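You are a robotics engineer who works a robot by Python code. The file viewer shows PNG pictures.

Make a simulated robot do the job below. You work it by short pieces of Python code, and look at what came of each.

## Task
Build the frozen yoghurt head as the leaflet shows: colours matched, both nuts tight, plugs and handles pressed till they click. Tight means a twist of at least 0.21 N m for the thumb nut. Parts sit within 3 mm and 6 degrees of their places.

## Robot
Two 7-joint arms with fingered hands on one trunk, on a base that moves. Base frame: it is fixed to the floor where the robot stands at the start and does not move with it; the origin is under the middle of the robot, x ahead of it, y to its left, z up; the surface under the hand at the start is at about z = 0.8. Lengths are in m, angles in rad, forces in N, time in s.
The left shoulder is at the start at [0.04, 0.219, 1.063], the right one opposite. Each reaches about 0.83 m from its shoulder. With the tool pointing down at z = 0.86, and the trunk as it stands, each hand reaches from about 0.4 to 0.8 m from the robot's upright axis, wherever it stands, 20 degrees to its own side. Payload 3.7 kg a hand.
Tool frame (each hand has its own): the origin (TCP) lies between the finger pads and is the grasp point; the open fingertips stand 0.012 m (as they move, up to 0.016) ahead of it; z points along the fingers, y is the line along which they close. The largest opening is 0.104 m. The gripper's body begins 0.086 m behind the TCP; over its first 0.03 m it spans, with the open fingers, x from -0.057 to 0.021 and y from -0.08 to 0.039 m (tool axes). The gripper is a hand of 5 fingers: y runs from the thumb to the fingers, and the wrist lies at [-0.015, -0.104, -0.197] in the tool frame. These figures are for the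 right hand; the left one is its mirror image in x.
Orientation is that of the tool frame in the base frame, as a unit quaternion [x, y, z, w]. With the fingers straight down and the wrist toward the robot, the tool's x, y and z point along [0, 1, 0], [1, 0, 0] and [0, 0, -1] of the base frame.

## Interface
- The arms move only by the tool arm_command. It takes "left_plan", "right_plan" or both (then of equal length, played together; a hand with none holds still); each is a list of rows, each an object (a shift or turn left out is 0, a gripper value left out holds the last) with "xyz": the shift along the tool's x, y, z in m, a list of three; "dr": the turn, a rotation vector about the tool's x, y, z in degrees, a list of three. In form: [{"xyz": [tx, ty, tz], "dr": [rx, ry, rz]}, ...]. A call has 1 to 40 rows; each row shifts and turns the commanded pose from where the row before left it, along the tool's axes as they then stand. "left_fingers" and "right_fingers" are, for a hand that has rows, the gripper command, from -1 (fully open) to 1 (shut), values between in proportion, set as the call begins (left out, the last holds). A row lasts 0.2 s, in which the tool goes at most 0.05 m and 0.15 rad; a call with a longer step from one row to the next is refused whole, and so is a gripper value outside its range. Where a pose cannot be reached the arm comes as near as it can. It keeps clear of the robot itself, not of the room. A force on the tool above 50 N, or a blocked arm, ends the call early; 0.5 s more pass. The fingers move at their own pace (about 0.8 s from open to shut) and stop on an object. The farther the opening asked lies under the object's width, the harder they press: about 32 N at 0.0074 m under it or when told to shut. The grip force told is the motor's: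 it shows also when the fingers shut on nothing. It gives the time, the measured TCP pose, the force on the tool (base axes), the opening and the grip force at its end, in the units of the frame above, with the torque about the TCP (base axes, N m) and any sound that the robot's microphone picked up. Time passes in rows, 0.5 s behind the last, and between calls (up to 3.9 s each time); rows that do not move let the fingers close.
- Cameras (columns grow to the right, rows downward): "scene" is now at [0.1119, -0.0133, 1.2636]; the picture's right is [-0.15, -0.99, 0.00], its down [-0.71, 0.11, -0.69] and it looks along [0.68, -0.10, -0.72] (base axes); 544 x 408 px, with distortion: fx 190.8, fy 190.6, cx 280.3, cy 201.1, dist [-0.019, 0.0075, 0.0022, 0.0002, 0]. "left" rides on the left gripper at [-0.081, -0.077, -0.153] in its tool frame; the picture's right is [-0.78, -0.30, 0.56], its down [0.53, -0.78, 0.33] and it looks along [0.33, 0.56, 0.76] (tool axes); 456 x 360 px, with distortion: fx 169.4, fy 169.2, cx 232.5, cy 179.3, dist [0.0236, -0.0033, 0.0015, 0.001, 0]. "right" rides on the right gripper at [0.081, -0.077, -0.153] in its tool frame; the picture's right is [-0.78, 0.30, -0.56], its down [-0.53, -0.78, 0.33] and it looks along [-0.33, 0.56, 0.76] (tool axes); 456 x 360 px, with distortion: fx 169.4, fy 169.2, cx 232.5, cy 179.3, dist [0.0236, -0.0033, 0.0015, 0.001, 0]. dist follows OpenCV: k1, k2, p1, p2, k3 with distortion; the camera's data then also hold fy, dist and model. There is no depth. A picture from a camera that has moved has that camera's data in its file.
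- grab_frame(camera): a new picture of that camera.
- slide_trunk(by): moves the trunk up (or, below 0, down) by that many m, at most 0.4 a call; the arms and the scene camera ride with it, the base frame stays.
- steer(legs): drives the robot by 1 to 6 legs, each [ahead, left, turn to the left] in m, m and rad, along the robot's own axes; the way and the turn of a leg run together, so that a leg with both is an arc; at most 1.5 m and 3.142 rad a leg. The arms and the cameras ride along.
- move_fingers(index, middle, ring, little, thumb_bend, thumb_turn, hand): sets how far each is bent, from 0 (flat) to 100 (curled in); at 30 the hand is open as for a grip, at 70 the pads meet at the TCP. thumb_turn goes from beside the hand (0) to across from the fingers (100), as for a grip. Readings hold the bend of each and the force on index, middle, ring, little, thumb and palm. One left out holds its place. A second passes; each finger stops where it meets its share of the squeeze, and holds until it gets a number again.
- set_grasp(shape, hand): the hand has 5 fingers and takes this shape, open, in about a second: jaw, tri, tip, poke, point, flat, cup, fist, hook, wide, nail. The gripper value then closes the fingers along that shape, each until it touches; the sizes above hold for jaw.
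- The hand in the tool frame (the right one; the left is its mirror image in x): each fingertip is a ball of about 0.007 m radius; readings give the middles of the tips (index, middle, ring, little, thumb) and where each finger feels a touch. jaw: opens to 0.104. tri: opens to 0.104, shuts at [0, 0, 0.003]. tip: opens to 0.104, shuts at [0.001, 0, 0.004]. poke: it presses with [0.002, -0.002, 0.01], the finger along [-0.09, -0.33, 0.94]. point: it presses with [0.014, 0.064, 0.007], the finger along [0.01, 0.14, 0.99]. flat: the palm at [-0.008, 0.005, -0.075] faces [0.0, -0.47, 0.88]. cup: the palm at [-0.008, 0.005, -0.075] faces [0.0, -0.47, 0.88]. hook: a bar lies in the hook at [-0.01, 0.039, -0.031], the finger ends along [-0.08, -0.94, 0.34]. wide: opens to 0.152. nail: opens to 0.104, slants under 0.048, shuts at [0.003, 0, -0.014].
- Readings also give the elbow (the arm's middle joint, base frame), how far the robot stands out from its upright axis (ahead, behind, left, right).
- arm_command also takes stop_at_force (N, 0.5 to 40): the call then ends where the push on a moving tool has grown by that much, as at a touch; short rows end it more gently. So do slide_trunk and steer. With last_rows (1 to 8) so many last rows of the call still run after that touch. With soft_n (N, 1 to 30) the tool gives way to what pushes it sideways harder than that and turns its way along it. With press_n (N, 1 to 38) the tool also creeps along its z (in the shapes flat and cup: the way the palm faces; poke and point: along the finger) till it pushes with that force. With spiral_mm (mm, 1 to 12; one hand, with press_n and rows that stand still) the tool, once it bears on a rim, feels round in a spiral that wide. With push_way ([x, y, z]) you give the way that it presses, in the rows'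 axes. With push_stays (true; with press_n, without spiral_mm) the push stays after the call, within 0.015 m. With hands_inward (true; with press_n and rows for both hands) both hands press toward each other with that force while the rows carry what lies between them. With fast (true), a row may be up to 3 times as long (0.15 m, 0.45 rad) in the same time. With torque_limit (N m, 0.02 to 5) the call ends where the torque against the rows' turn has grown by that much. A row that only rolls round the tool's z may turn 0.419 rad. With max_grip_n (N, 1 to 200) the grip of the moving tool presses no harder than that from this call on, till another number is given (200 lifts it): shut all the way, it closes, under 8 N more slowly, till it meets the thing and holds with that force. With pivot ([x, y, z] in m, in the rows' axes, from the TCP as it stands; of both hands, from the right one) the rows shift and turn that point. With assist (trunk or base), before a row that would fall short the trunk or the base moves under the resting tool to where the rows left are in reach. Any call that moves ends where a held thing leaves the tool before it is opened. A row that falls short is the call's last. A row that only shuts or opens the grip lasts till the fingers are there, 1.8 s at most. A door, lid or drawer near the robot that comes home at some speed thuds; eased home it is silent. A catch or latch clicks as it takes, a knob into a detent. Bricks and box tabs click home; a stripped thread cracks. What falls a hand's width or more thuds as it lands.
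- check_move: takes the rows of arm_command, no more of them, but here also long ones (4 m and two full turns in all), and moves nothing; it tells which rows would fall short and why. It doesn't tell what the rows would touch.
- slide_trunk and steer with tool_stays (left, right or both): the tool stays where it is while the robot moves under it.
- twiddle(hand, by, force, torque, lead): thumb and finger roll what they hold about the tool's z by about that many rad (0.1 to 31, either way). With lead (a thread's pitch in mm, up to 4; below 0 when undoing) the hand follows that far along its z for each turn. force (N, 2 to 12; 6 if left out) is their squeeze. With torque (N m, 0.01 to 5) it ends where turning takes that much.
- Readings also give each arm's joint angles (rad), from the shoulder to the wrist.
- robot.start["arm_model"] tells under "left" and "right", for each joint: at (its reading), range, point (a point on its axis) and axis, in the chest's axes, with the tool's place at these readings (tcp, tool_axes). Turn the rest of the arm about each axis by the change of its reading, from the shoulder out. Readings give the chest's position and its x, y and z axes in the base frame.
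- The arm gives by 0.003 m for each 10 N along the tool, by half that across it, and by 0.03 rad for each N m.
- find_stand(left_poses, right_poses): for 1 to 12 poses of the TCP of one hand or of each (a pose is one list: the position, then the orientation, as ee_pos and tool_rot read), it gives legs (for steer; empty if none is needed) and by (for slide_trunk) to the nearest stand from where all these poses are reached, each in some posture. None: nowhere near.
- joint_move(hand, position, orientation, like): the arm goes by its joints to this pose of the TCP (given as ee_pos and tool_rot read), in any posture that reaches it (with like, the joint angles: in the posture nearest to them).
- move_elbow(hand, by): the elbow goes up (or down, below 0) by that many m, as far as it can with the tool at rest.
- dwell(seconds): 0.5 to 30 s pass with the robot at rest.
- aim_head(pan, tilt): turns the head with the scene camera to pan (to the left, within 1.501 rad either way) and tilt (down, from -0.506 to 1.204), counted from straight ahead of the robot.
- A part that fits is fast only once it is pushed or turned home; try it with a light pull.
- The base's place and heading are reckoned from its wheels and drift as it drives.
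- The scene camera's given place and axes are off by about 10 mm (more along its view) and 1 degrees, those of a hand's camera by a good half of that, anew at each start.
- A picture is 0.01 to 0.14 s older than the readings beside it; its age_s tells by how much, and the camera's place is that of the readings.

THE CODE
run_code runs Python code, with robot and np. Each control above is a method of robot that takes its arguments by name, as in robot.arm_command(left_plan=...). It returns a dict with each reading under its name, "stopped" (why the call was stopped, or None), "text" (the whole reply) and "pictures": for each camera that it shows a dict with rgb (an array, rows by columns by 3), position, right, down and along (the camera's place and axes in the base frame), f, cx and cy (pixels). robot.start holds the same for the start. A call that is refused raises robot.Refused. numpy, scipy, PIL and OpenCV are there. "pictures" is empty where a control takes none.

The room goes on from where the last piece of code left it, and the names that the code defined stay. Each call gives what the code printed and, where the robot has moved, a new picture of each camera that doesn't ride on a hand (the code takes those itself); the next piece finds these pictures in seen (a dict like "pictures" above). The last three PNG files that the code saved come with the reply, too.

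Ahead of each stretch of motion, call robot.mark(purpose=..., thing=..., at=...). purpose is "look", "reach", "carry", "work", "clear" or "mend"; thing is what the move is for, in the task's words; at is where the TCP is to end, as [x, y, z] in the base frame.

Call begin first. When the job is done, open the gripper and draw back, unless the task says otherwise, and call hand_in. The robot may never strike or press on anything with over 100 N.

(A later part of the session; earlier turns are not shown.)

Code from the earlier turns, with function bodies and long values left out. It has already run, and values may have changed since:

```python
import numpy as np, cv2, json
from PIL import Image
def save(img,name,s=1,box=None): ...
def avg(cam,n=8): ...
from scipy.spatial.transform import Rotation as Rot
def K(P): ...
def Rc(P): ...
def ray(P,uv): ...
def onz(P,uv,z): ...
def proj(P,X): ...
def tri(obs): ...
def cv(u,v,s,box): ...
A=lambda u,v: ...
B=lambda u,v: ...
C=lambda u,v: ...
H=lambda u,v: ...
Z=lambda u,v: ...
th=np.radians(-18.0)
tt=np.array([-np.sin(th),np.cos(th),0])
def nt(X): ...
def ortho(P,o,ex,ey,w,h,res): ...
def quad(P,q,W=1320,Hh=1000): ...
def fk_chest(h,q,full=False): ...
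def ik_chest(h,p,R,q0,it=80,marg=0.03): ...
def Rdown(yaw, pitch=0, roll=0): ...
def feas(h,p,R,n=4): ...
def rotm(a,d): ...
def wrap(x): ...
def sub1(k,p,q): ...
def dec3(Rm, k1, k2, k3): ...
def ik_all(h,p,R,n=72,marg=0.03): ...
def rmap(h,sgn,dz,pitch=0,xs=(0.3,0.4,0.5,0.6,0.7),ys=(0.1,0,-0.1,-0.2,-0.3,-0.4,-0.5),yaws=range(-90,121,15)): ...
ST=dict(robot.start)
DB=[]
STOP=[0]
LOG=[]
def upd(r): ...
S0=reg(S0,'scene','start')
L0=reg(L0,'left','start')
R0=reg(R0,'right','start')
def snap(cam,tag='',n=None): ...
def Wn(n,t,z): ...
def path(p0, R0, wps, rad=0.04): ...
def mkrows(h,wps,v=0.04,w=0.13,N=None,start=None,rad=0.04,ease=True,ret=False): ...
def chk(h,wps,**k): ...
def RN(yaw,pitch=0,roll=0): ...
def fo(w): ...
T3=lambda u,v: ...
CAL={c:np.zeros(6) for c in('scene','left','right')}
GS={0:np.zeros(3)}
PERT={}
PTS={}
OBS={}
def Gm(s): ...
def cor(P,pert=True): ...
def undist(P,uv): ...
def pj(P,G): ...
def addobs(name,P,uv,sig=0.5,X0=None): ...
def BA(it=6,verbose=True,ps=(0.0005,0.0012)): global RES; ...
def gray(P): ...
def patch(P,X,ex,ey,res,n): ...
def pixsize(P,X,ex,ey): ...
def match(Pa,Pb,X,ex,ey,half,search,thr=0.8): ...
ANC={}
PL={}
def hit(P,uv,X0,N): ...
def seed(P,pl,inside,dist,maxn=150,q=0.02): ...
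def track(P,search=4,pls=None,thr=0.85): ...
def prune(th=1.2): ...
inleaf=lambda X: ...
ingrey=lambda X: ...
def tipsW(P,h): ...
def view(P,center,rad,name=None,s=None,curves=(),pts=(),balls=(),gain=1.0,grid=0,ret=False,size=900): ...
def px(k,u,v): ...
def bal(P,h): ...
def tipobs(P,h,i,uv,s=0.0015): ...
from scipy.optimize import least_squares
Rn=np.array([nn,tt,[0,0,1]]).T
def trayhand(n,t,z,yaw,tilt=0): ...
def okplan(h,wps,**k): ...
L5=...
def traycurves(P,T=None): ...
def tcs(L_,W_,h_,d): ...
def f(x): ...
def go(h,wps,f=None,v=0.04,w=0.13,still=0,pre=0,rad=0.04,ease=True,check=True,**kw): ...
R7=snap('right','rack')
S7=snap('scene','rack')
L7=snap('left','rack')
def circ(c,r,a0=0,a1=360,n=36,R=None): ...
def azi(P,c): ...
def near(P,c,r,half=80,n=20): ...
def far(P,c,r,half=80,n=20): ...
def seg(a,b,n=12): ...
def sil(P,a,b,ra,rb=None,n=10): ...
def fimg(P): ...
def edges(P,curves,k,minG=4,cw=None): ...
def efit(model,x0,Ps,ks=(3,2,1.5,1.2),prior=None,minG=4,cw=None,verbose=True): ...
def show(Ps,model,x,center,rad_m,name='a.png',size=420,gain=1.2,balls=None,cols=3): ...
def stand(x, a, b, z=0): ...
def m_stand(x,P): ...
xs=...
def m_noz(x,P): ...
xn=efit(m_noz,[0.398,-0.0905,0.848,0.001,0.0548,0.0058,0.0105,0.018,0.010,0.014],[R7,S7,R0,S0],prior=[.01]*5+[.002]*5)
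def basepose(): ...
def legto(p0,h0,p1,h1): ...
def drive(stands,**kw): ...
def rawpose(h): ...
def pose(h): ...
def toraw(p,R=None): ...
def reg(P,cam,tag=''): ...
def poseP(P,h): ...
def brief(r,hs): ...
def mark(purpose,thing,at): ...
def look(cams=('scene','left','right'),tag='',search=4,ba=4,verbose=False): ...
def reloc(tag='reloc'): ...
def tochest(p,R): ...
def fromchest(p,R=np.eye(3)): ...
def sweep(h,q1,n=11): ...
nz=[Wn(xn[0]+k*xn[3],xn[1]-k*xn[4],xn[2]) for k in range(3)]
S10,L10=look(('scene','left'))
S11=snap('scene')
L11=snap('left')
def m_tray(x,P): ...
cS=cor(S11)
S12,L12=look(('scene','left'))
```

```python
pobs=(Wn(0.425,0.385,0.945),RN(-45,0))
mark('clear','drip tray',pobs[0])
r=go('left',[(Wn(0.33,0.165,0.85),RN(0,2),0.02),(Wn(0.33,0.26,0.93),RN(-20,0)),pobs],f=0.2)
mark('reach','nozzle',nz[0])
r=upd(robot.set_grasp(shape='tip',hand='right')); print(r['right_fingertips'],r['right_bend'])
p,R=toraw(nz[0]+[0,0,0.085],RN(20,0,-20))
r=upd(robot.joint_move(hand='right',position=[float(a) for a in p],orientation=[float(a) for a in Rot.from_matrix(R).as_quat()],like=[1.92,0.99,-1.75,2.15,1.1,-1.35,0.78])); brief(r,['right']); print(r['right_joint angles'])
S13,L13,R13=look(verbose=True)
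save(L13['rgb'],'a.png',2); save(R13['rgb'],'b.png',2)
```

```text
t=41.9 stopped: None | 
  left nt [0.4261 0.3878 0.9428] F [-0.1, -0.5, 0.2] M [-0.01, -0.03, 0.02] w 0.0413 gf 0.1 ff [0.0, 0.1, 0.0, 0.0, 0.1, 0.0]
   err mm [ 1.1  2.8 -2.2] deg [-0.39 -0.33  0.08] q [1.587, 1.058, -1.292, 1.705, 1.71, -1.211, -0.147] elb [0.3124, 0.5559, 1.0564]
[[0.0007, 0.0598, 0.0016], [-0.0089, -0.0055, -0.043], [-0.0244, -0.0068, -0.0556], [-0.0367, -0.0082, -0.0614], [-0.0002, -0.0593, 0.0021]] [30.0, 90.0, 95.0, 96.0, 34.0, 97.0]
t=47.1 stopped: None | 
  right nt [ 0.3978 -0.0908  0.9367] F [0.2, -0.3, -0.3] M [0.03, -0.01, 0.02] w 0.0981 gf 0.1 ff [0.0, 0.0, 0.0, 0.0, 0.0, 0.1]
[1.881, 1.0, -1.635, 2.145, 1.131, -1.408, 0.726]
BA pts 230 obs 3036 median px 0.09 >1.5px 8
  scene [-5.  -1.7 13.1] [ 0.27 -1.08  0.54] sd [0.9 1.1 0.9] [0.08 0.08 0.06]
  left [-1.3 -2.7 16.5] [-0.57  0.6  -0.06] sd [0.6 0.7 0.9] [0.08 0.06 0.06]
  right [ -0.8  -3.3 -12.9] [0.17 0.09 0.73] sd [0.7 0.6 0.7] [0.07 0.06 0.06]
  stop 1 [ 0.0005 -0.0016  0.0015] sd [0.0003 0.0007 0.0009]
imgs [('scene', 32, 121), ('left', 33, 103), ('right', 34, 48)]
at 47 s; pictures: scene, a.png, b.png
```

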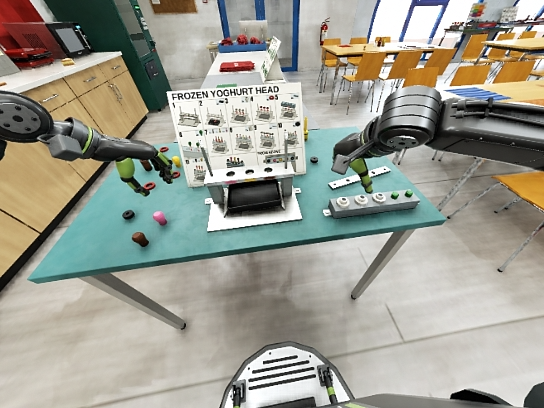

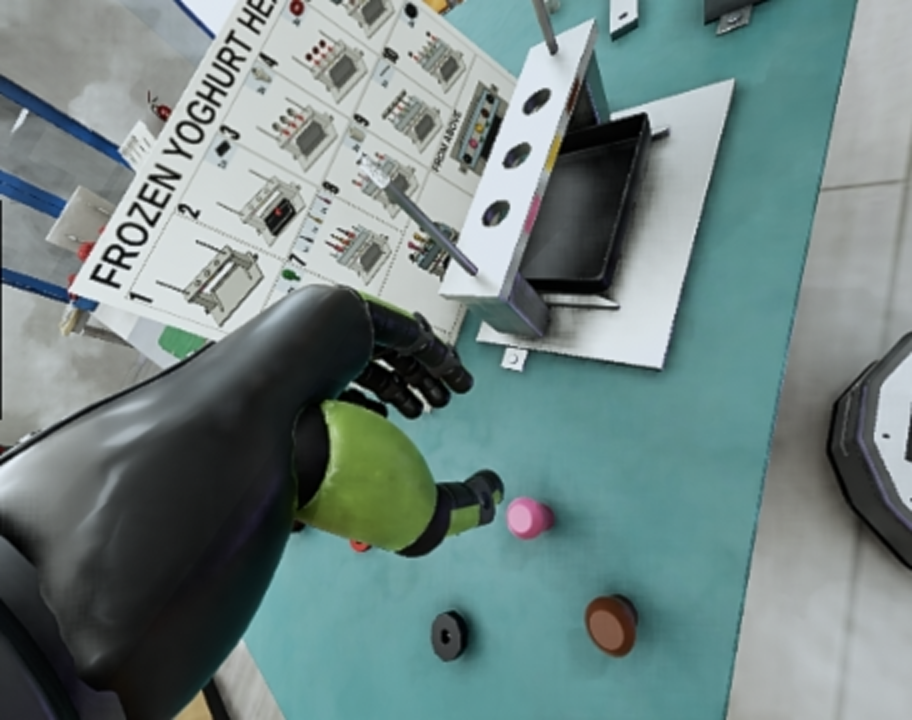

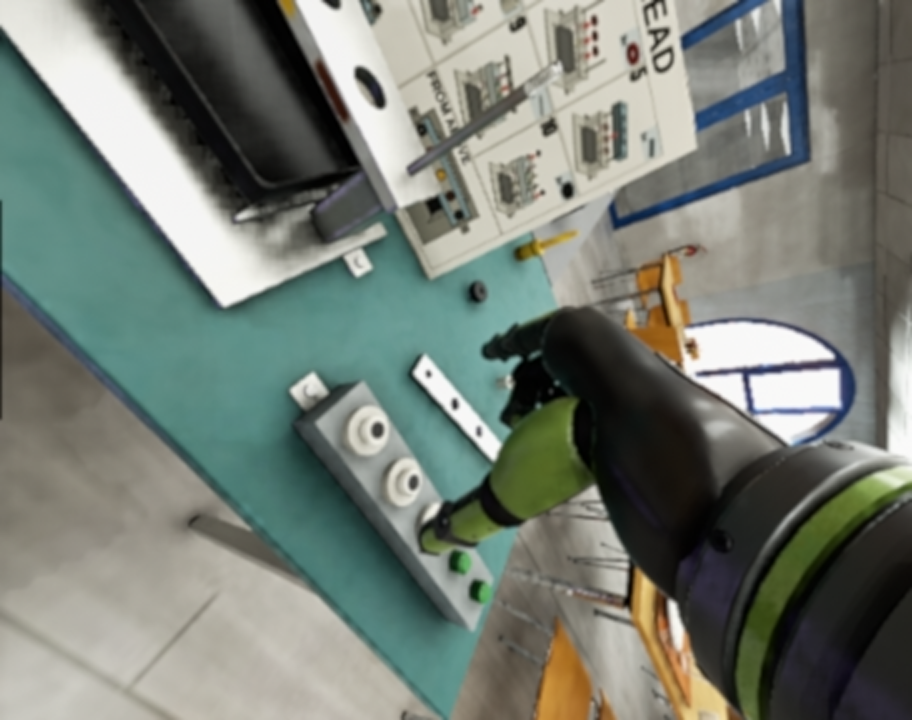

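```python
def replane():
    LP=np.array([PTS[k] for k,a in ANC.items() if a['pl']=='leaf' and len(a['ims'])>4]); u,s,vt=np.linalg.svd(LP-LP.mean(0)); N=vt[2]*np.sign(vt[2][2])
    ex=np.cross([0,0,1],N); ex/=np.linalg.norm(ex); ex*=-np.sign(ex@tt); ey=np.cross(N,ex); ey*=np.sign(ey[2]); o=PL['leaf'][0]; o=o-N*((o-LP.mean(0))@N); PL['leaf']=(o,ex,ey); print('leaf',nt(o),nt(ex),nt(ey),s/np.sqrt(len(LP)))
replane()
o,ex,ey=PL['leaf']
def leafview(x0,y0,w,h,res):
    acc=0;ws=0
    for P in DB:
        if P['cam']=='scene': continue
        Q=cor(P); c=o+ex*(x0+w/2)+ey*(y0-h/2); uv=pj(Q,c)
        if not(10<uv[0]<446 and 10<uv[1]<350): continue
        yield pixsize(Q,c,ex,ey)[0],P['id'],Q
def leafshow(x0,y0,w,h,res,k=4):
    c=sorted(leafview(x0,y0,w,h,res),key=lambda a:a[0]*(1.3 if a[2]['cam']=='right' else 1))[:k]; print([(round(a[0]*1e3,2),a[1]) for a in c])
    return [ortho(a[2],o+ex*x0+ey*y0,ex,-ey,w,h,res) for a in c]
ims=leafshow(0.035,-0.06,0.17,0.10,0.00025)
Image.fromarray(np.vstack([np.hstack(ims[:2]),np.hstack(ims[2:])])).save('a.png')
xt=efit(m_tray,[0.485,0.1655,0.829,0.022,0.053,0.0785],[S13,L13],prior=[.01,.01,.002,.05,.002,.002])
show([S13,L13,R13],m_tray,xt,Wn(*xt[:3]),0.11,'b.png',size=450)
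xs=efit(m_stand,xs,[S0,L0,R0,L5,R7,L7,S7,L10,L12,S13,L13,R13],prior=[.01,.01,.01,.1,.01,.01,.002])
def m_noz(x,P):
    cs=[]
    for k in range(3):
        c=Wn(x[0]+k*x[3],x[1]-k*x[4],x[2]); cs+=[circ(c,x[5],n=20),far(P,c-[0,0,0.0093],0.018,80,20)]
    return cs
xn=efit(m_noz,xn[:6],[R7,S7,R0,S0,R13,S13],prior=[.01]*5+[.002])
xn2=efit(m_noz,xn[:6],[R13,S13],prior=[.01]*5+[.002])
```

```text
leaf [0.6529 0.1791 0.9368] [ 0.0338 -0.9994  0.    ] [0.5233 0.0177 0.852 ] [0.1146 0.0779 0.0154]
[(np.float64(1.5), 31), (np.float64(1.75), 29), (np.float64(1.84), 27), (np.float64(1.87), 25)]
fit [0.486  0.1626 0.8319 0.0404 0.0539 0.0799] sd mm [0.89 0.47 0.84 6.64 0.64 0.43] res [(32, 0.31, 1.0), (33, 0.2, 0.5)]
fit [0.5009 0.1663 0.9001 0.0227 0.0542 0.0122 0.0038] sd mm [0.08 0.05 0.06 0.89 0.04 0.05 0.06] res [(0, 0.27, 1.0), (1, 0.23, 1.0), (2, 0.3, 1.0), (15, 0.21, 1.0), (18, 0.35, 0.9), (20, 0.25, 0.9), (19, 0.2, 1.0), (27, 0.3, 0.9), (31, 0.18, 0.9), (32, 0.19, 1.0), (33, 0.2, 0.9), (34, 0.41, 0.4)]
fit [ 0.3967 -0.0912  0.8523  0.0011  0.0549  0.0053] sd mm [0.18 0.15 0.26 0.11 0.11 0.08] res [(18, 0.25, 1.0), (19, 0.19, 1.0), (2, 0.1, 1.0), (0, 0.19, 1.0), (34, 0.42, 0.9), (32, 0.16, 1.0)]
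fit [ 0.3971 -0.092   0.8519  0.001   0.0549  0.0053] sd mm [0.75 0.61 1.08 0.25 0.32 0.15] res [(34, 0.22, 0.9), (32, 0.16, 1.0)]
at 47 s; pictures: a.png, b.png
```

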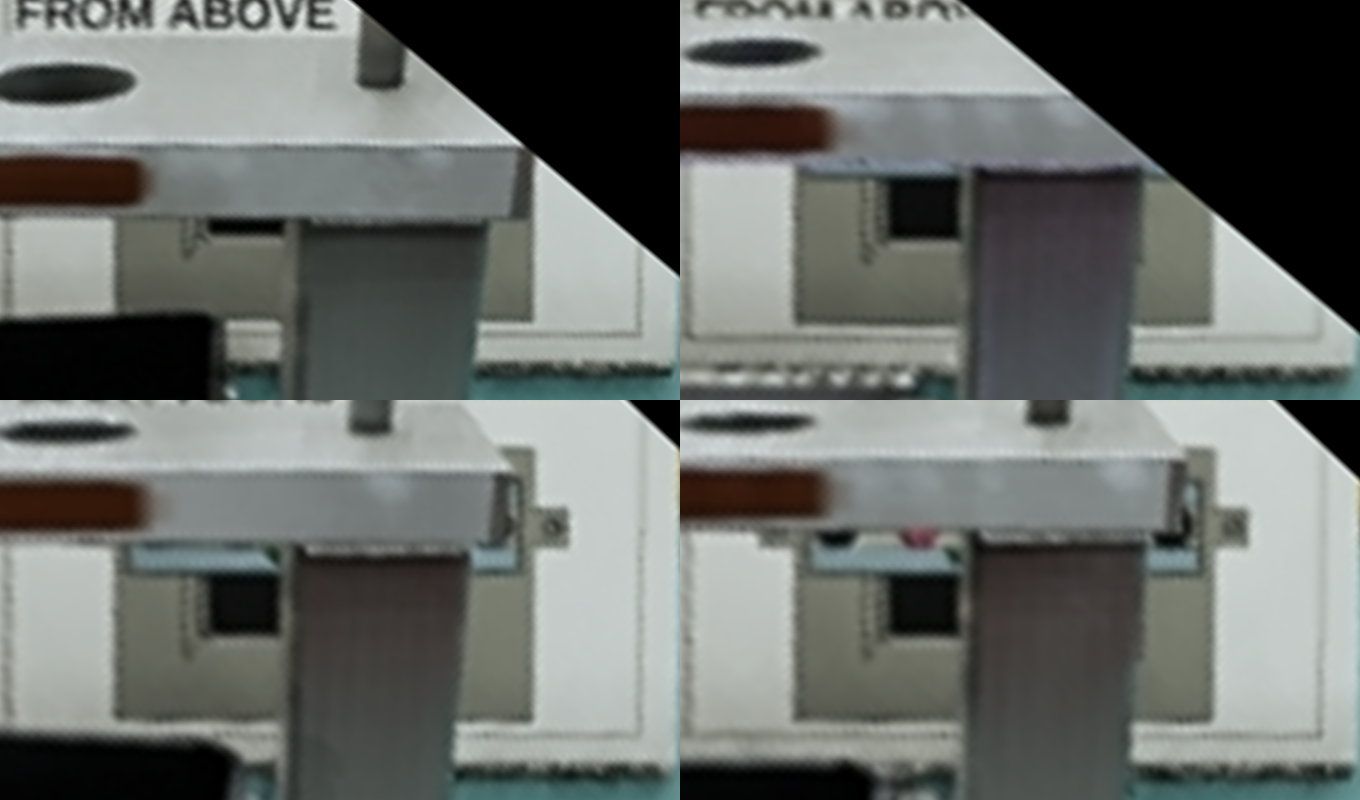

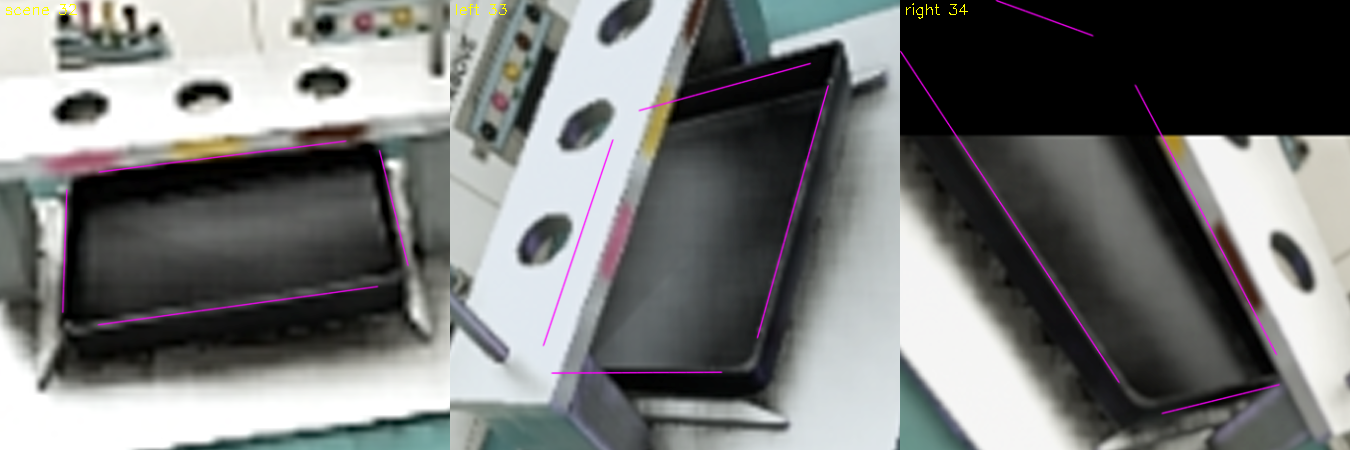

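```python
def replane():
    LP=np.array([PTS[k] for k,a in ANC.items() if a['pl']=='leaf' and len(a['ims'])>4]); m=np.abs((LP-PL['leaf'][0])@np.cross(*PL['leaf'][1:]))<0.015
    for it in range(4):
        c=LP[m].mean(0); u,s,vt=np.linalg.svd(LP[m]-c); N=vt[2]*np.sign(vt[2][2]); m=np.abs((LP-c)@N)<0.003
    ex=np.cross([0,0,1],N); ex/=np.linalg.norm(ex); ex*=-np.sign(ex@tt); ey=np.cross(N,ex); ey*=np.sign(ey[2]); o=PL['leaf'][0]; o=o-N*((o-c)@N); PL['leaf']=(o,ex,ey); print('leaf',nt(o),nt(ex),nt(ey),s/np.sqrt(m.sum()),m.sum(),len(m))
replane()
cL,cR,cS=cor(L13),cor(R13),cor(S13)
print(nt(tri([(cL,H(649,115)),(cR,H(259,189)),(cor(L12),H(517,222))])[0]), nt(onz(cL,H(606,285),0.829)),nt(onz(cL,H(662,369),0.8065)),nt(onz(cL,H(735,79),0.8065)))
nz=[Wn(xn[0]+k*xn[3]+0.0002,xn[1]-k*xn[4]-0.0004,xn[2]) for k in range(3)]
Rz=RN(20,0,-20)
def tcp_for(c,R,off=(0.0005,0,0.0035)): return np.array(c)-R@np.array(off)
gz=-0.0022
print(okplan('right',[(tcp_for(nz[0]+[0,0,gz],Rz),Rz),(nz[0]+[0,0,0.1],Rz),(stand(xs,-0.054,-0.05,0.07),Rz),(stand(xs,-0.054,0,0.07),Rz),(stand(xs,-0.054,0,0.015),Rz)]))
r=go('right',[(tcp_for(nz[0]+[0,0,0.012],Rz),Rz)],f=fo(0.032),v=0.03)
print(r['right_fingertips'])
R14,S14=look(('right','scene'))
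def m_noz1(x,P):
    c=Wn(*x[:3]); return [circ(c,0.0054,n=24),circ(c-[0,0,0.0093],0.018,n=40)]
show([R14,S14],m_noz1,nt(nz[0]),nz[0],0.05,'a.png',size=600,balls='right')
```

```text
leaf [0.6549 0.1791 0.9356] [ 0.0282 -0.9996  0.    ] [0.5005 0.0141 0.8656] [0.1153 0.0776 0.0003] 155 158
[0.4301 0.0826 0.8395] [0.4228 0.2429 0.829 ] [0.3725 0.298  0.8065] [0.3797 0.0298 0.8065]
every row is in reach
t=48.4 stopped: None | 
  right nt [ 0.3967 -0.0918  0.8678] F [0.3, -0.7, 0.4] M [-0.02, 0.0, -0.01] w 0.0382 gf 10.5 ff [0.0, 0.0, 0.0, 0.1, 0.1, 0.0]
   err mm [ 0.1 -0.9  0. ] deg [-0.05  0.12 -0.29] q [1.759, 1.012, -1.74, 2.187, 0.941, -1.318, 0.833] elb [0.0381, -0.3698, 1.0762]
[[0.0003, 0.0245, 0.0046], [-0.0093, -0.0038, -0.0472], [-0.0244, -0.0068, -0.0556], [-0.0367, -0.0082, -0.0614], [0.0001, -0.0292, 0.0034]]
imgs [('right', 35, 33), ('scene', 36, 123)]
at 48 s; pictures: scene, a.png
```

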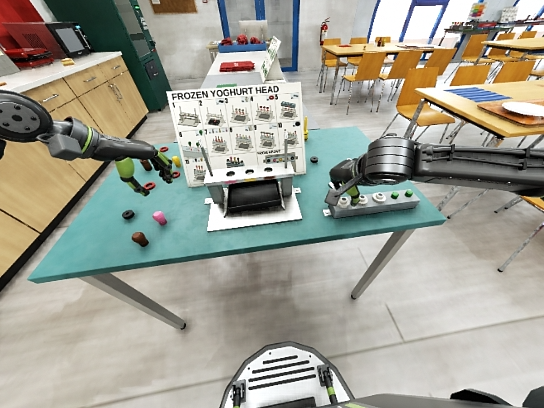

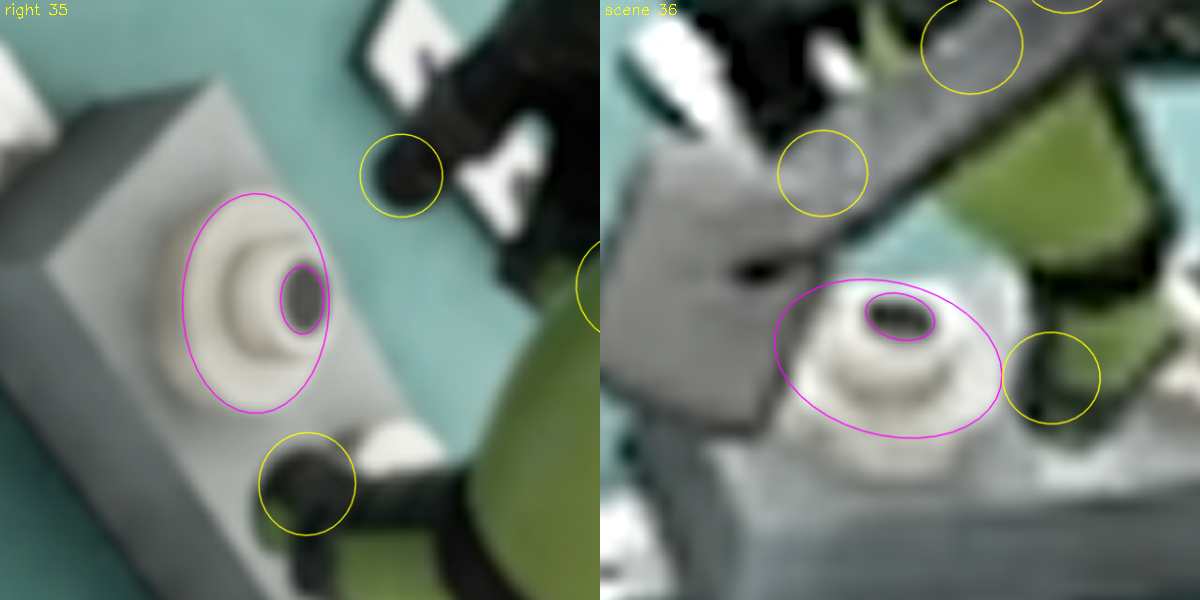

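```python
def m_tray2(x,P):
    R=Rn@Rot.from_rotvec(x[3:6]).as_matrix(); c=Wn(*x[:3]); out=[]
    for hw,hl,z in((0.0535,0.079,0.0235),(0.051,0.0765,0)):
        k=[c+R@np.array([a*hw,b*hl,z]) for a,b in((1,1),(1,-1),(-1,-1),(-1,1))]; out+=[seg(k[i],k[(i+1)%4]) for i in range(4)]
    return out
x0=[0.485,0.165,0.8065,0,0,0.0227]
L14=snap('left'); track(L14); BA(3,False)
view(L14,Wn(0.46,0.16,0.82),60,'a.png',curves=m_tray2(x0,None),gain=1.8)
view(L12,Wn(0.46,0.10,0.82),50,'b.png',curves=m_tray2(x0,None),gain=1.8)
view(R13,Wn(0.46,0.10,0.82),50,'c.png',curves=m_tray2(x0,None),gain=1.8)
```

```text
a.png img 37 x0,y0,s 236 45 7
b.png img 31 x0,y0,s 196 70 9
c.png img 34 x0,y0,s 86 35 9
at 48 s; pictures: a.png, b.png, c.png
```

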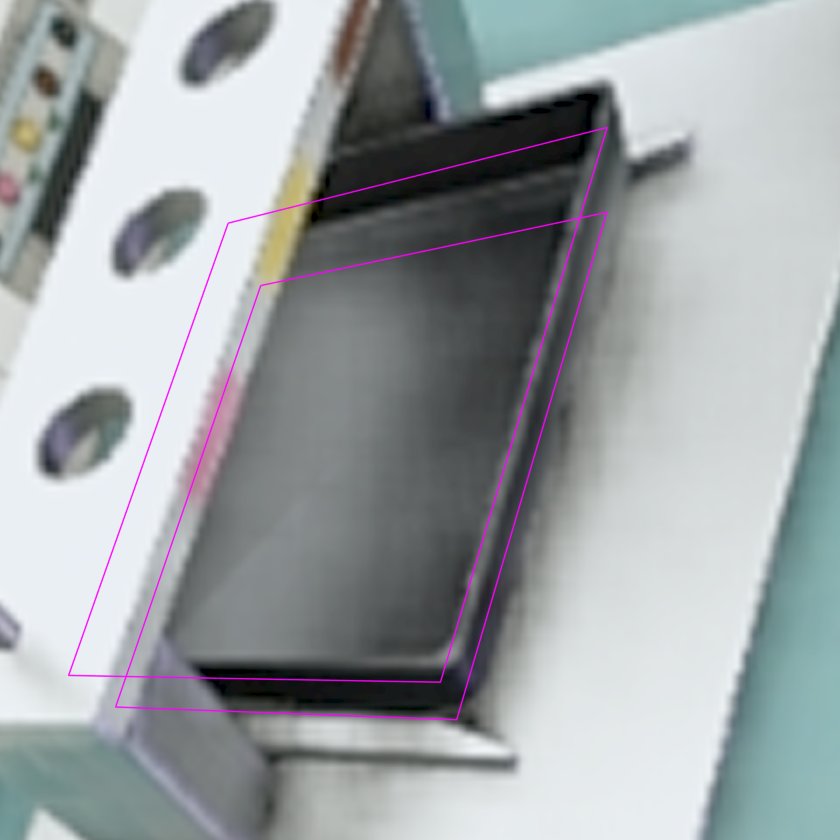

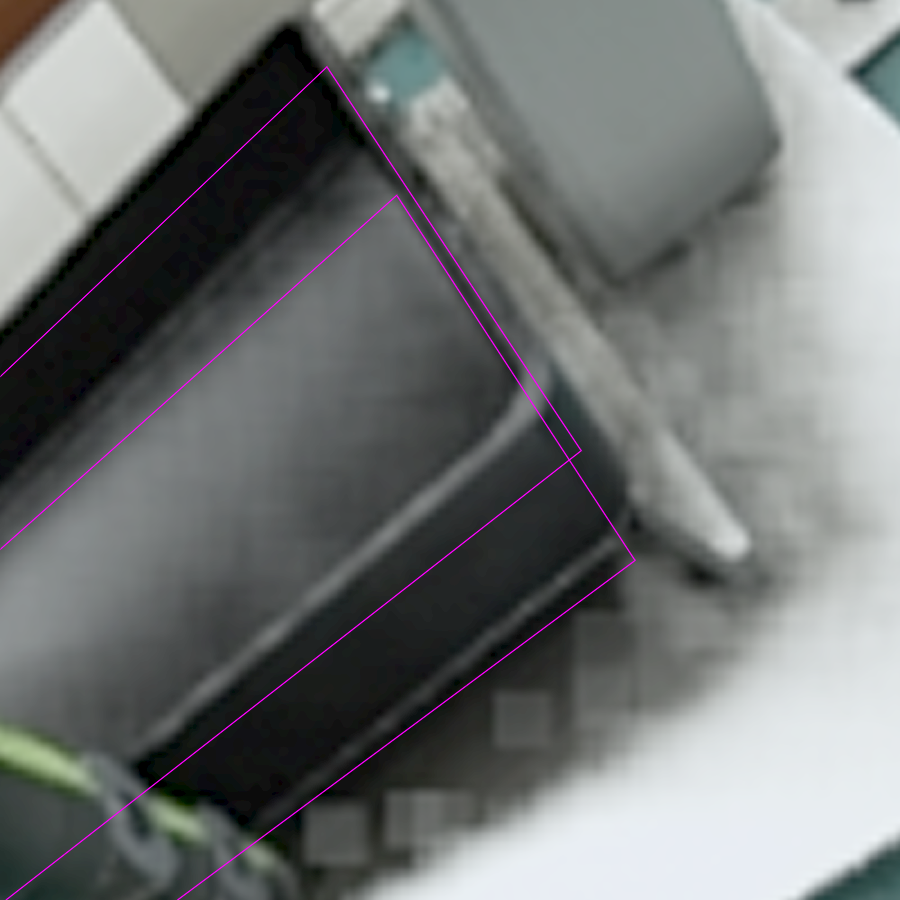

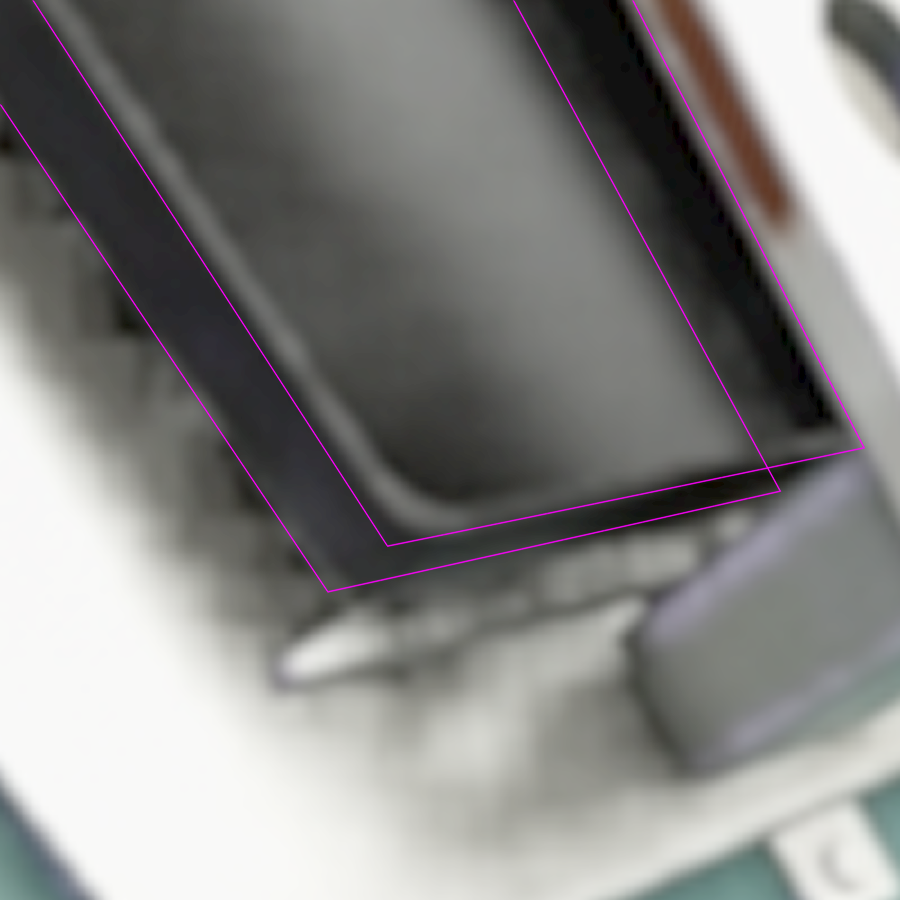

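```python
c={k:cor(v) for k,v in dict(L14=L14,L12=L12,R13=R13,L11=L11,L10=L10,R7=R7,S13=S13).items()}
def T(name,obs):
    X,e=tri([(c[k],uv) for k,uv in obs]); print(name,nt(X),[list(map(float,a)) for a in e])
T('plFR top',[('L14',H(734,79)),('L12',H(693,261)),('L11',H(604,180)),('L10',H(663,247)),('R13',H(226,305)),('R7',T3(477,479))])
T('guideR tip top',[('L14',px('a',690,135)),('L12',px('b',745,550)),('R13',px('c',283,672))])
T('guideR tip bot',[('L14',px('a',690,158)),('L12',px('b',757,590))])
T('tray FR top',[('L14',px('a',608,84)),('L12',px('b',548,385)),('R13',px('c',408,542))])
T('tray BR top',[('L12',px('b',298,22)),('R13',px('c',858,432))])
T('tray FR bot',[('L12',px('b',632,512)),('L14',px('a',632,180)),('R13',px('c',335,605))])
view(S13,Wn(0.46,0.166,0.82),45,'a.png',curves=m_tray2([0.485,0.165,0.812,0,0,0.0227],None),gain=1.8)
view(L11,Wn(0.42,0.10,0.82),70,'b.png',curves=m_tray2([0.415,0.165,0.8065,0,0,0.0227],None),gain=1.8)
```

```text
plFR top [0.3806 0.0291 0.8066] [[-0.1, 0.2], [-0.4, -0.2], [-0.7, -0.8], [-0.0, 0.0], [-1.1, 0.4], [0.0, 0.4]]
guideR tip top [0.418  0.0757 0.8143] [[0.1, -0.1], [0.3, 0.7], [0.6, -0.2]]
guideR tip bot [0.4182 0.0768 0.8081] [[0.1, 0.1], [-0.0, -0.1]]
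tray FR top [0.4318 0.0828 0.8402] [[0.3, -0.1], [1.5, 0.8], [0.9, -1.3]]
tray BR top [0.5232 0.0856 0.846 ] [[0.8, -0.0], [0.1, -0.7]]
tray FR bot [0.4312 0.084  0.8143] [[1.5, 2.2], [-1.1, -0.9], [-0.1, -0.9]]
a.png img 32 x0,y0,s 208 155 10
b.png img 29 x0,y0,s 166 34 6
at 48 s; pictures: a.png, b.png
```

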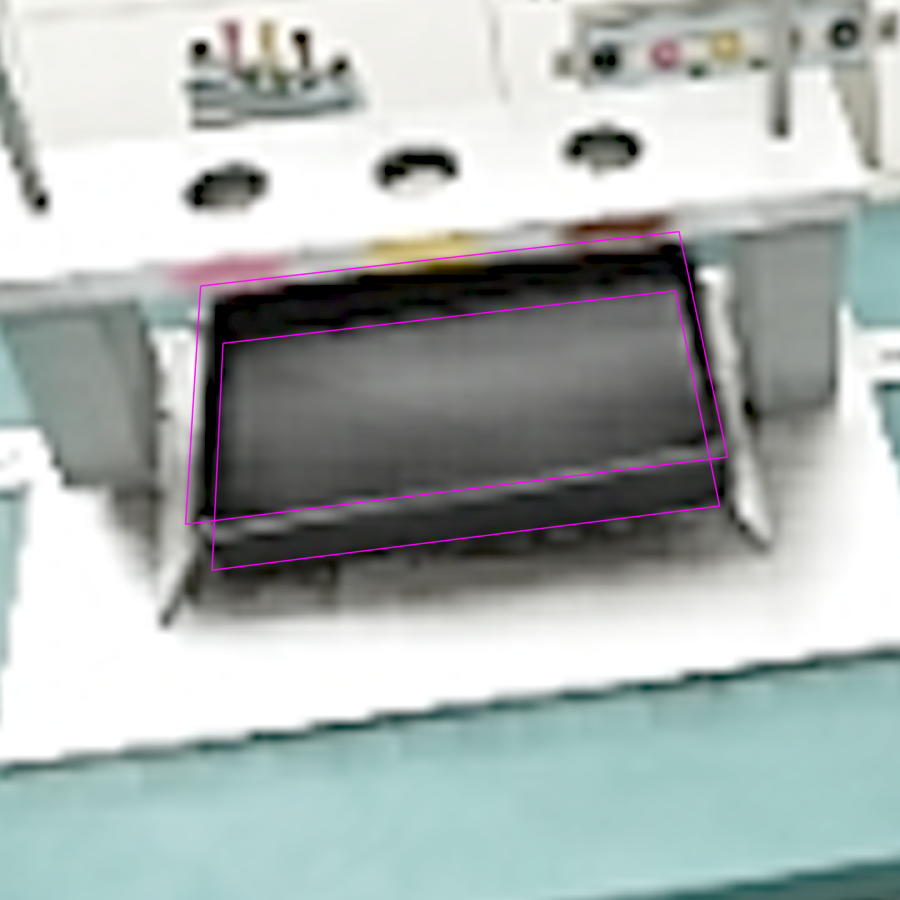

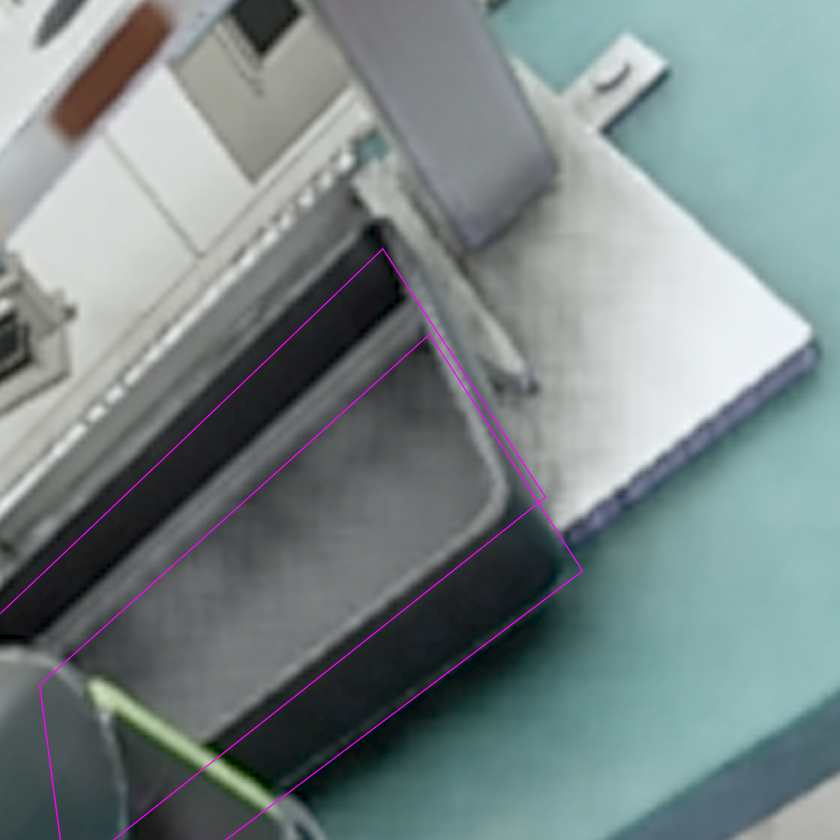

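```python
D_={'L14':((236,45,7),{'F':[(598,135),(540,350),(472,605)],'L':[(420,660),(230,661)],'R':[(590,88),(480,115)]}),
'L12':((196,70,9),{'F':[(160,735),(300,600),(470,447)],'R':[(520,350),(400,165)],'B':[(20,302),(270,42)]}),
'R13':((86,35,9),{'F':[(70,20),(230,260),(360,450)],'R':[(500,513),(800,445)]}),
'S13':((208,155,10),{'F':[(250,522),(450,487),(690,452)]})}
def rim(x):
    R=Rn@Rot.from_rotvec(x[3:6]).as_matrix(); cc=Wn(*x[:3]); k=[cc+R@np.array([a*x[6],b*x[7],0]) for a,b in((1,1),(1,-1),(-1,-1),(-1,1))]
    return {'B':(k[0],k[1]),'R':(k[1],k[2]),'F':(k[2],k[3]),'L':(k[3],k[0])}
def f(x):
    E=rim(x); out=[]
    for k,((x0_,y0_,s_),d) in D_.items():
        P=c[k]
        for e,pts in d.items():
            N=np.cross(E[e][0]-P['position'],E[e][1]-P['position']); N/=np.linalg.norm(N)
            out+=[ray(P,cv(u,v,s_,(x0_,y0_)))@N*P['f'] for u,v in pts]
    return np.r_[out,(x[6]-0.052)/0.003,(x[7]-0.077)/0.003]
s=least_squares(f,[0.485,0.165,0.835,0,0,0.02,0.052,0.077]); print(s.x[:3],np.degrees(s.x[3:6]),s.x[6:],np.round(s.fun,1)); print(np.sqrt(np.diag(np.linalg.inv(s.jac.T@s.jac)))*0.4)
print({k:nt(np.array(v)) for k,v in rim(s.x).items() if k in 'BF'})
```

```text
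[0.4808 0.1632 0.8385] [-2.6566  0.4513  1.8448] [0.0527 0.0783] [-0.1 -0.2 -0.2 -0.1 -0.1  0.5  0.1 -0.5  0.5  0.9  0.5 -0.2 -0.3  0.1 -0.2 -0.4 -0.4 -0.7 -0.2  0.2  0.4  0.   0.2  0.4]
[0.0012 0.0006 0.0008 0.0107 0.0115 0.0072 0.0011 0.0005]
{'B': array([[0.5309, 0.2431, 0.8344],
       [0.536 , 0.0867, 0.8417]]), 'F': array([[0.4307, 0.0834, 0.8426],
       [0.4256, 0.2397, 0.8353]])}
at 48 s; pictures: none, as the robot has not moved
```

```python
Rp=RN(1.2,0,3); io=np.array([0.0007,0.0598,0.0016])
fing=lambda n_,t_,z_,R=Rp:Wn(n_,t_,z_)-R@io
mark('mend','drip tray',fing(0.452,0.080,0.829))
r=go('right',[(Wn(0.395,-0.07,0.895),RN(15,0,-15),0.02),(fing(0.451,0.055,0.875),Rp,0.03),(fing(0.451,0.064,0.829),Rp)],f=-1,v=0.035)
r=go('right',[(fing(0.451,0.0805,0.829),Rp)],v=0.005,stop_at_force=4)
S15,L15,R15=look()
x0=[0.482,0.1658,0.8075,0,0,0.0227]
def m_tray2(x,P):
    R=Rn@Rot.from_rotvec(x[3:6]).as_matrix(); c=Wn(*x[:3]); out=[]
    for hw,hl,z in((0.0527,0.0783,0.027),(0.051,0.0765,0)):
        k=[c+R@np.array([a*hw,b*hl,z]) for a,b in((1,1),(1,-1),(-1,-1),(-1,1))]; out+=[seg(k[i],k[(i+1)%4]) for i in range(4)]
    return out
view(L15,Wn(0.46,0.16,0.82),60,'a.png',curves=m_tray2(x0,None),gain=1.8)
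view(R15,Wn(0.46,0.16,0.82),100,'b.png',curves=m_tray2(x0,None),gain=1.8)
```

```text
t=50.4 stopped: None | 
  right nt [0.3896 0.0651 0.8295] F [-0.3, 0.2, -0.6] M [0.0, -0.01, 0.01] w 0.0983 gf 0.1 ff [0.0, 0.0, 0.0, 0.0, 0.0, 0.1]
   err mm [-1.6  3.1 -1.1] deg [ 0.08 -0.22 -0.06] q [1.611, 0.637, -1.672, 2.084, 0.911, -1.381, 1.548] elb [0.1424, -0.3082, 1.0517]
t=51.7 stopped: None | 
  right nt [0.3923 0.0761 0.8305] F [0.0, 0.0, -0.3] M [-0.01, -0.01, 0.0] w 0.0983 gf 0.1 ff [0.3, 0.1, 0.1, 0.0, 0.1, 0.1]
   err mm [ 1.1 -2.3 -0.1] deg [ 0.01 -0.13  0.03] q [1.609, 0.597, -1.665, 2.056, 0.918, -1.393, 1.553] elb [0.1516, -0.2998, 1.0504]
imgs [('scene', 38, 123), ('left', 39, 99), ('right', 40, 37)]
a.png img 39 x0,y0,s 236 44 7
b.png img 40 x0,y0,s 93 39 4
at 52 s; pictures: scene, a.png, b.png
```

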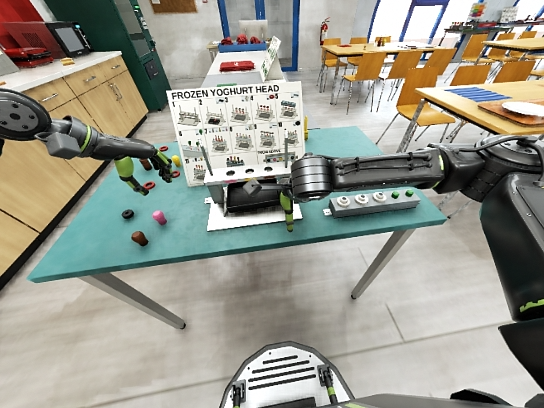

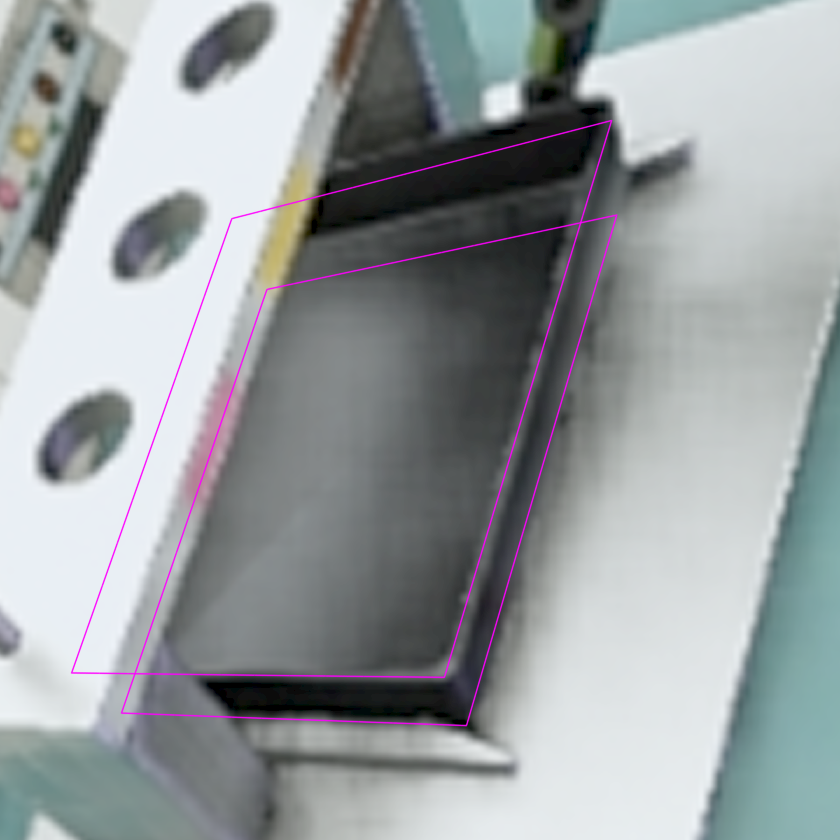

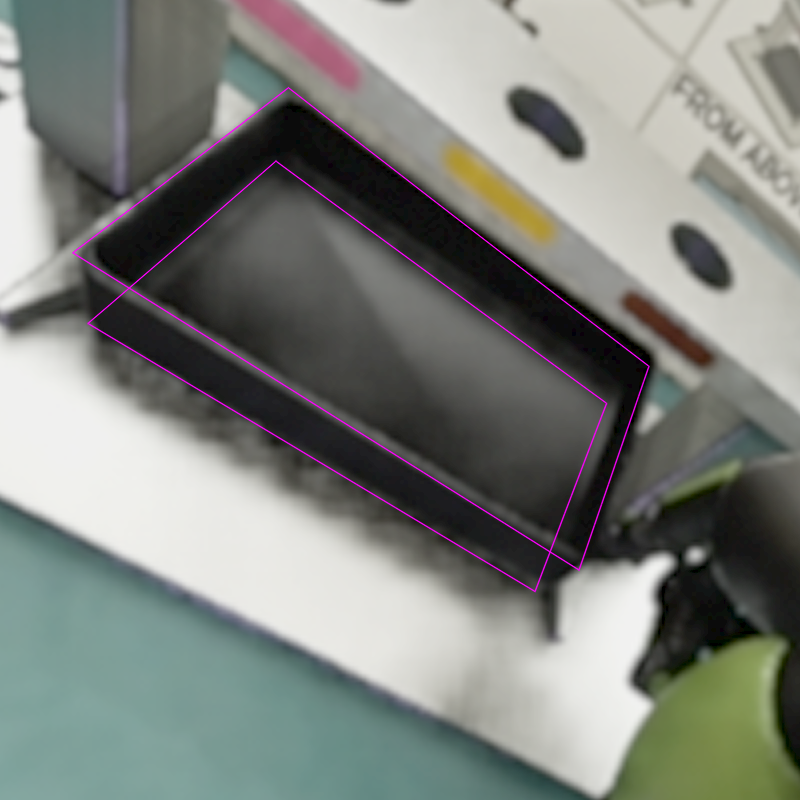

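```python
MN={}
for h in('left','right'):
    A_=[(P['id'],P['poses'][h][1].T@(P['position']-P['poses'][h][0]),Rot.from_matrix(P['poses'][h][1].T@Rc(P))) for P in DB if P['cam']==h]
    t_=np.median([a[1] for a in A_],0); R_=Rot.concatenate([a[2] for a in A_]).mean(); MN[h]=(t_,R_.as_matrix()); print(h,t_)
    print([(a[0],float(np.round(np.linalg.norm(a[1]-t_)*1e3,1)),float(np.round((R_.inv()*a[2]).magnitude()*1e3,1))) for a in A_])
def cam2tool(P,h):
    u,_,vt=np.linalg.svd(Rc(P)); R=u@vt@MN[h][1].T; return np.array(P['position'])-R@MN[h][0],R
def cmdpose(h):
    p,R=rawpose(h); tips=np.array(ST[h+'_fingertips']); key=h+' fingertips at the last pose, as now bent (base frame)'; E=[]
    rs=np.random.RandomState(1)
    for i in range(4):
        d=rs.uniform(-.001,.001,3); r=robot.check_move(**{h+'_plan':[{'xyz':[float(a) for a in d]}]}); E.append((np.array(r[key])-((tips+d)@R.T+p)).mean(0))
    return np.mean(E,0),np.std(E,0)
for h in('left','right'): print(h,cmdpose(h),cam2tool(robot.grab_frame(camera=h)['pictures'][h],h)[0]-rawpose(h)[0])
print({P['id']:(P['cam'],np.round(PERT[P['id']][:3]*1e3,1).tolist(),np.round(PERT[P['id']][3:]*1e3,1).tolist()) for P in DB[-12:] if P['id'] in PERT})
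```

```text
left [-0.0816 -0.0769 -0.1529]
[(1, 1.6, 2.0), (15, 0.9, 1.1), (17, 0.4, 2.4), (20, 1.6, 1.9), (22, 1.7, 4.2), (25, 2.6, 5.1), (27, 1.2, 2.4), (29, 0.8, 1.5), (31, 1.5, 1.0), (33, 1.1, 3.3), (37, 1.1, 3.1), (39, 1.5, 1.7)]
right [ 0.0813 -0.0768 -0.153 ]
[(2, 0.9, 2.3), (3, 2.0, 1.8), (5, 0.9, 2.4), (7, 0.9, 2.4), (9, 1.4, 2.1), (11, 1.0, 0.7), (13, 1.5, 2.3), (18, 0.9, 0.8), (23, 1.1, 4.0), (34, 1.1, 1.7), (35, 1.4, 1.9), (40, 0.6, 2.2)]
left (array([-0.0004,  0.0002,  0.0028]), array([0.0002, 0.0001, 0.0002])) [ 0.0004  0.0015 -0.0002]
right (array([-0.0008,  0.0001,  0.0012]), array([0.0001, 0.0001, 0.    ])) [-0.0002 -0.0001  0.0006]
{30: ('scene', [0.0, -0.0, 0.1], [-0.1, -0.0, 0.2]), 31: ('left', [-0.8, -0.6, 0.4], [0.5, 0.9, -0.7]), 32: ('scene', [-0.0, 0.0, -0.0], [-0.0, -0.1, 0.0]), 33: ('left', [-0.1, 0.0, -0.6], [0.9, -0.3, 1.5]), 34: ('right', [0.1, -0.4, 0.3], [0.5, -0.0, 0.0]), 35: ('right', [-0.5, -0.0, -0.5], [0.8, 0.2, -1.2]), 36: ('scene', [0.1, 0.1, -0.1], [-0.1, 0.0, 0.2]), 37: ('left', [-0.0, 0.0, -0.7], [1.0, -0.4, 1.4]), 38: ('scene', [0.0, 0.1, -0.1], [-0.1, -0.0, 0.1]), 39: ('left', [-0.3, 0.1, 0.5], [-0.0, -0.2, -0.6]), 40: ('right', [0.4, -0.1, 0.0], [-0.1, 0.3, 0.2])}
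at 52 s; pictures: scene
```

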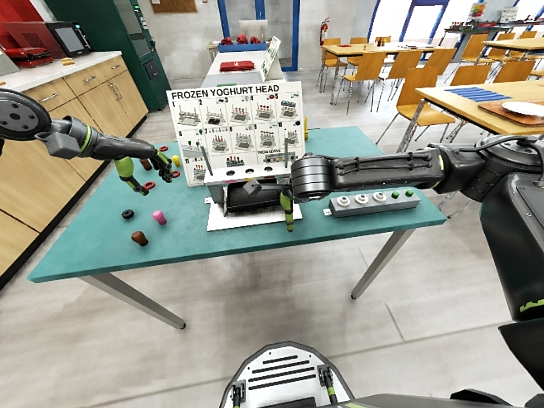

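```python
EST={}
def meas(h):
    p,R=rawpose(h); Rg,tg=Gm(STOP[0]); return Rg@p+tg,Rg@R
def blend(a,b,k): return a[0]+(b[0]-a[0])*k, a[1]@Rot.from_rotvec(k*Rot.from_matrix(a[1].T@b[1]).as_rotvec()).as_matrix()
def pose(h): return EST[h]
def upd(r,k=None):
    for a,v in r.items():
        if a!='pictures': ST[a]=v
    LOG.append({a:v for a,v in r.items() if a!='pictures'})
    for h in('left','right'):
        m=meas(h); e=EST.get(h,m)
        close=np.linalg.norm(m[0]-e[0])<0.004 and Rot.from_matrix(e[1].T@m[1]).magnitude()<0.015
        EST[h]=blend(e,m,(k or {}).get(h,0.25)) if close else m
    return r
def toolP(P):
    h=P['cam']; Q=cor(P); d=CAL[h]; Rn_=Rc(Q)@Rot.from_rotvec(d[3:]).as_matrix().T; c=Q['position']-Rn_@d[:3]; R=Rn_@MN[h][1].T; return c-R@MN[h][0],R
def poseP(P,h):
    if P['cam']==h: return toolP(P)
    for Q in DB[max(0,P['id']-4):P['id']+4]:
        if Q['cam']==h and np.allclose(Q['poses'][h][0],P['poses'][h][0]): return toolP(Q)
    p,R=P['poses'][h]; Rg,tg=Gm(P['stop']); return Rg@p+tg,Rg@R
def tipsW(P,h): p,R=poseP(P,h); return P['tips'][h]@R.T+p
def setest(Ps):
    for P in Ps:
        if P['cam']!='scene':
            h=P['cam']; n_=sum(1 for k in OBS if k[1]==P['id']); t=toolP(P); EST[h]=blend(t,EST[h],0.2 if n_>15 else 0.5) if np.linalg.norm(t[0]-EST[h][0])<0.003 else t
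def look(cams=('scene','left','right'),tag='',search=4,ba=3,verbose=False):
    Ps=[snap(c,tag) for c in cams]; n_=[track(P,search) for P in Ps]; BA(ba,verbose); prune(); setest(Ps); print('imgs',[(P['cam'],P['id'],k) for P,k in zip(Ps,n_)],[(P['cam'][0],np.round(nt(EST[P['cam']][0]),4).tolist()) for P in Ps if P['cam']!='scene']); return Ps
def reloc(tag='reloc'):
    Ps=[snap(c,tag) for c in('scene','left','right')]; g0=GS[STOP[0]].copy()
    n1=[track(P,10,thr=0.9) for P in Ps]; BA(8,False); prune(); n2=[track(P,3) for P in Ps]; BA(4); prune()
    for h in EST: EST[h]=meas(h)
    setest(Ps); p,h_=basepose(); print('imgs',[P['id'] for P in Ps],n1,n2,'drift',GS[STOP[0]]-g0,'base nt',nt(p),np.degrees(h_-th)); return Ps
ZR={'xyz':[0,0,0]}
def go(h,wps,f=None,v=0.04,w=0.13,still=0,pre=0,rad=0.04,ease=True,check=True,**kw):
    rows=[ZR]*pre+(mkrows(h,wps,v,w,rad=rad,ease=ease) if wps else [])+[ZR]*still
    a={h+'_plan':rows}
    if check and wps:
        t=robot.check_move(**a)['text'].split('\n')[0]
        if not t.startswith('every'): raise Exception('not moved: '+t)
    if f is not None: a[h+'_fingers']=float(f)
    r=robot.arm_command(**a,**kw); free=r['stopped'] is None and 'press_n' not in kw and np.linalg.norm(r[h+'_force'])<3
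    if wps and free: EST[h]=(np.array(wps[-1][0],float),wps[-1][1])
    upd(r,{h:0.5 if free else 1.0}); brief(r,[h])
    if wps:
        p,R=meas(h); print('   err mm',np.round((nt(p)-nt(wps[-1][0]))*1000,1),'deg',np.round(Rot.from_matrix(R@wps[-1][1].T).as_rotvec(degrees=True),1),'q',np.round(r[h+'_joint angles'],2))
    return r
for h in('left','right'): EST[h]=meas(h)
setest([L15,R15]); print(nt(EST['right'][0]))
p,R=pose('right')
r=go('right',[(p+tt*0.0045,R)],v=0.003,stop_at_force=3)
L16,R16=look(('left','right'))
view(L16,Wn(0.46,0.16,0.82),60,'a.png',curves=m_tray2(x0,None),gain=1.8)
view(R16,Wn(0.46,0.16,0.82),100,'b.png',curves=m_tray2(x0,None),gain=1.8)
```

```text
[0.3923 0.0756 0.8312]
t=52.7 stopped: None | 
  right nt [0.3921 0.0798 0.8306] F [0.2, -1.5, 0.1] M [0.0, 0.02, -0.12] w 0.092 gf 0.1 ff [1.7, 0.0, 0.0, 0.0, 0.1, 0.0]
   err mm [-0.5 -0.6 -1.2] deg [-0.   0.  -0.1] q [ 1.61  0.58 -1.66  2.05  0.92 -1.4   1.57]
imgs [('left', 41, 101), ('right', 42, 38)] [('l', [0.4275, 0.3877, 0.9419]), ('r', [0.3923, 0.0797, 0.8317])]
a.png img 41 x0,y0,s 236 44 7
b.png img 42 x0,y0,s 95 41 4
at 61 s; pictures: scene, a.png, b.png
```

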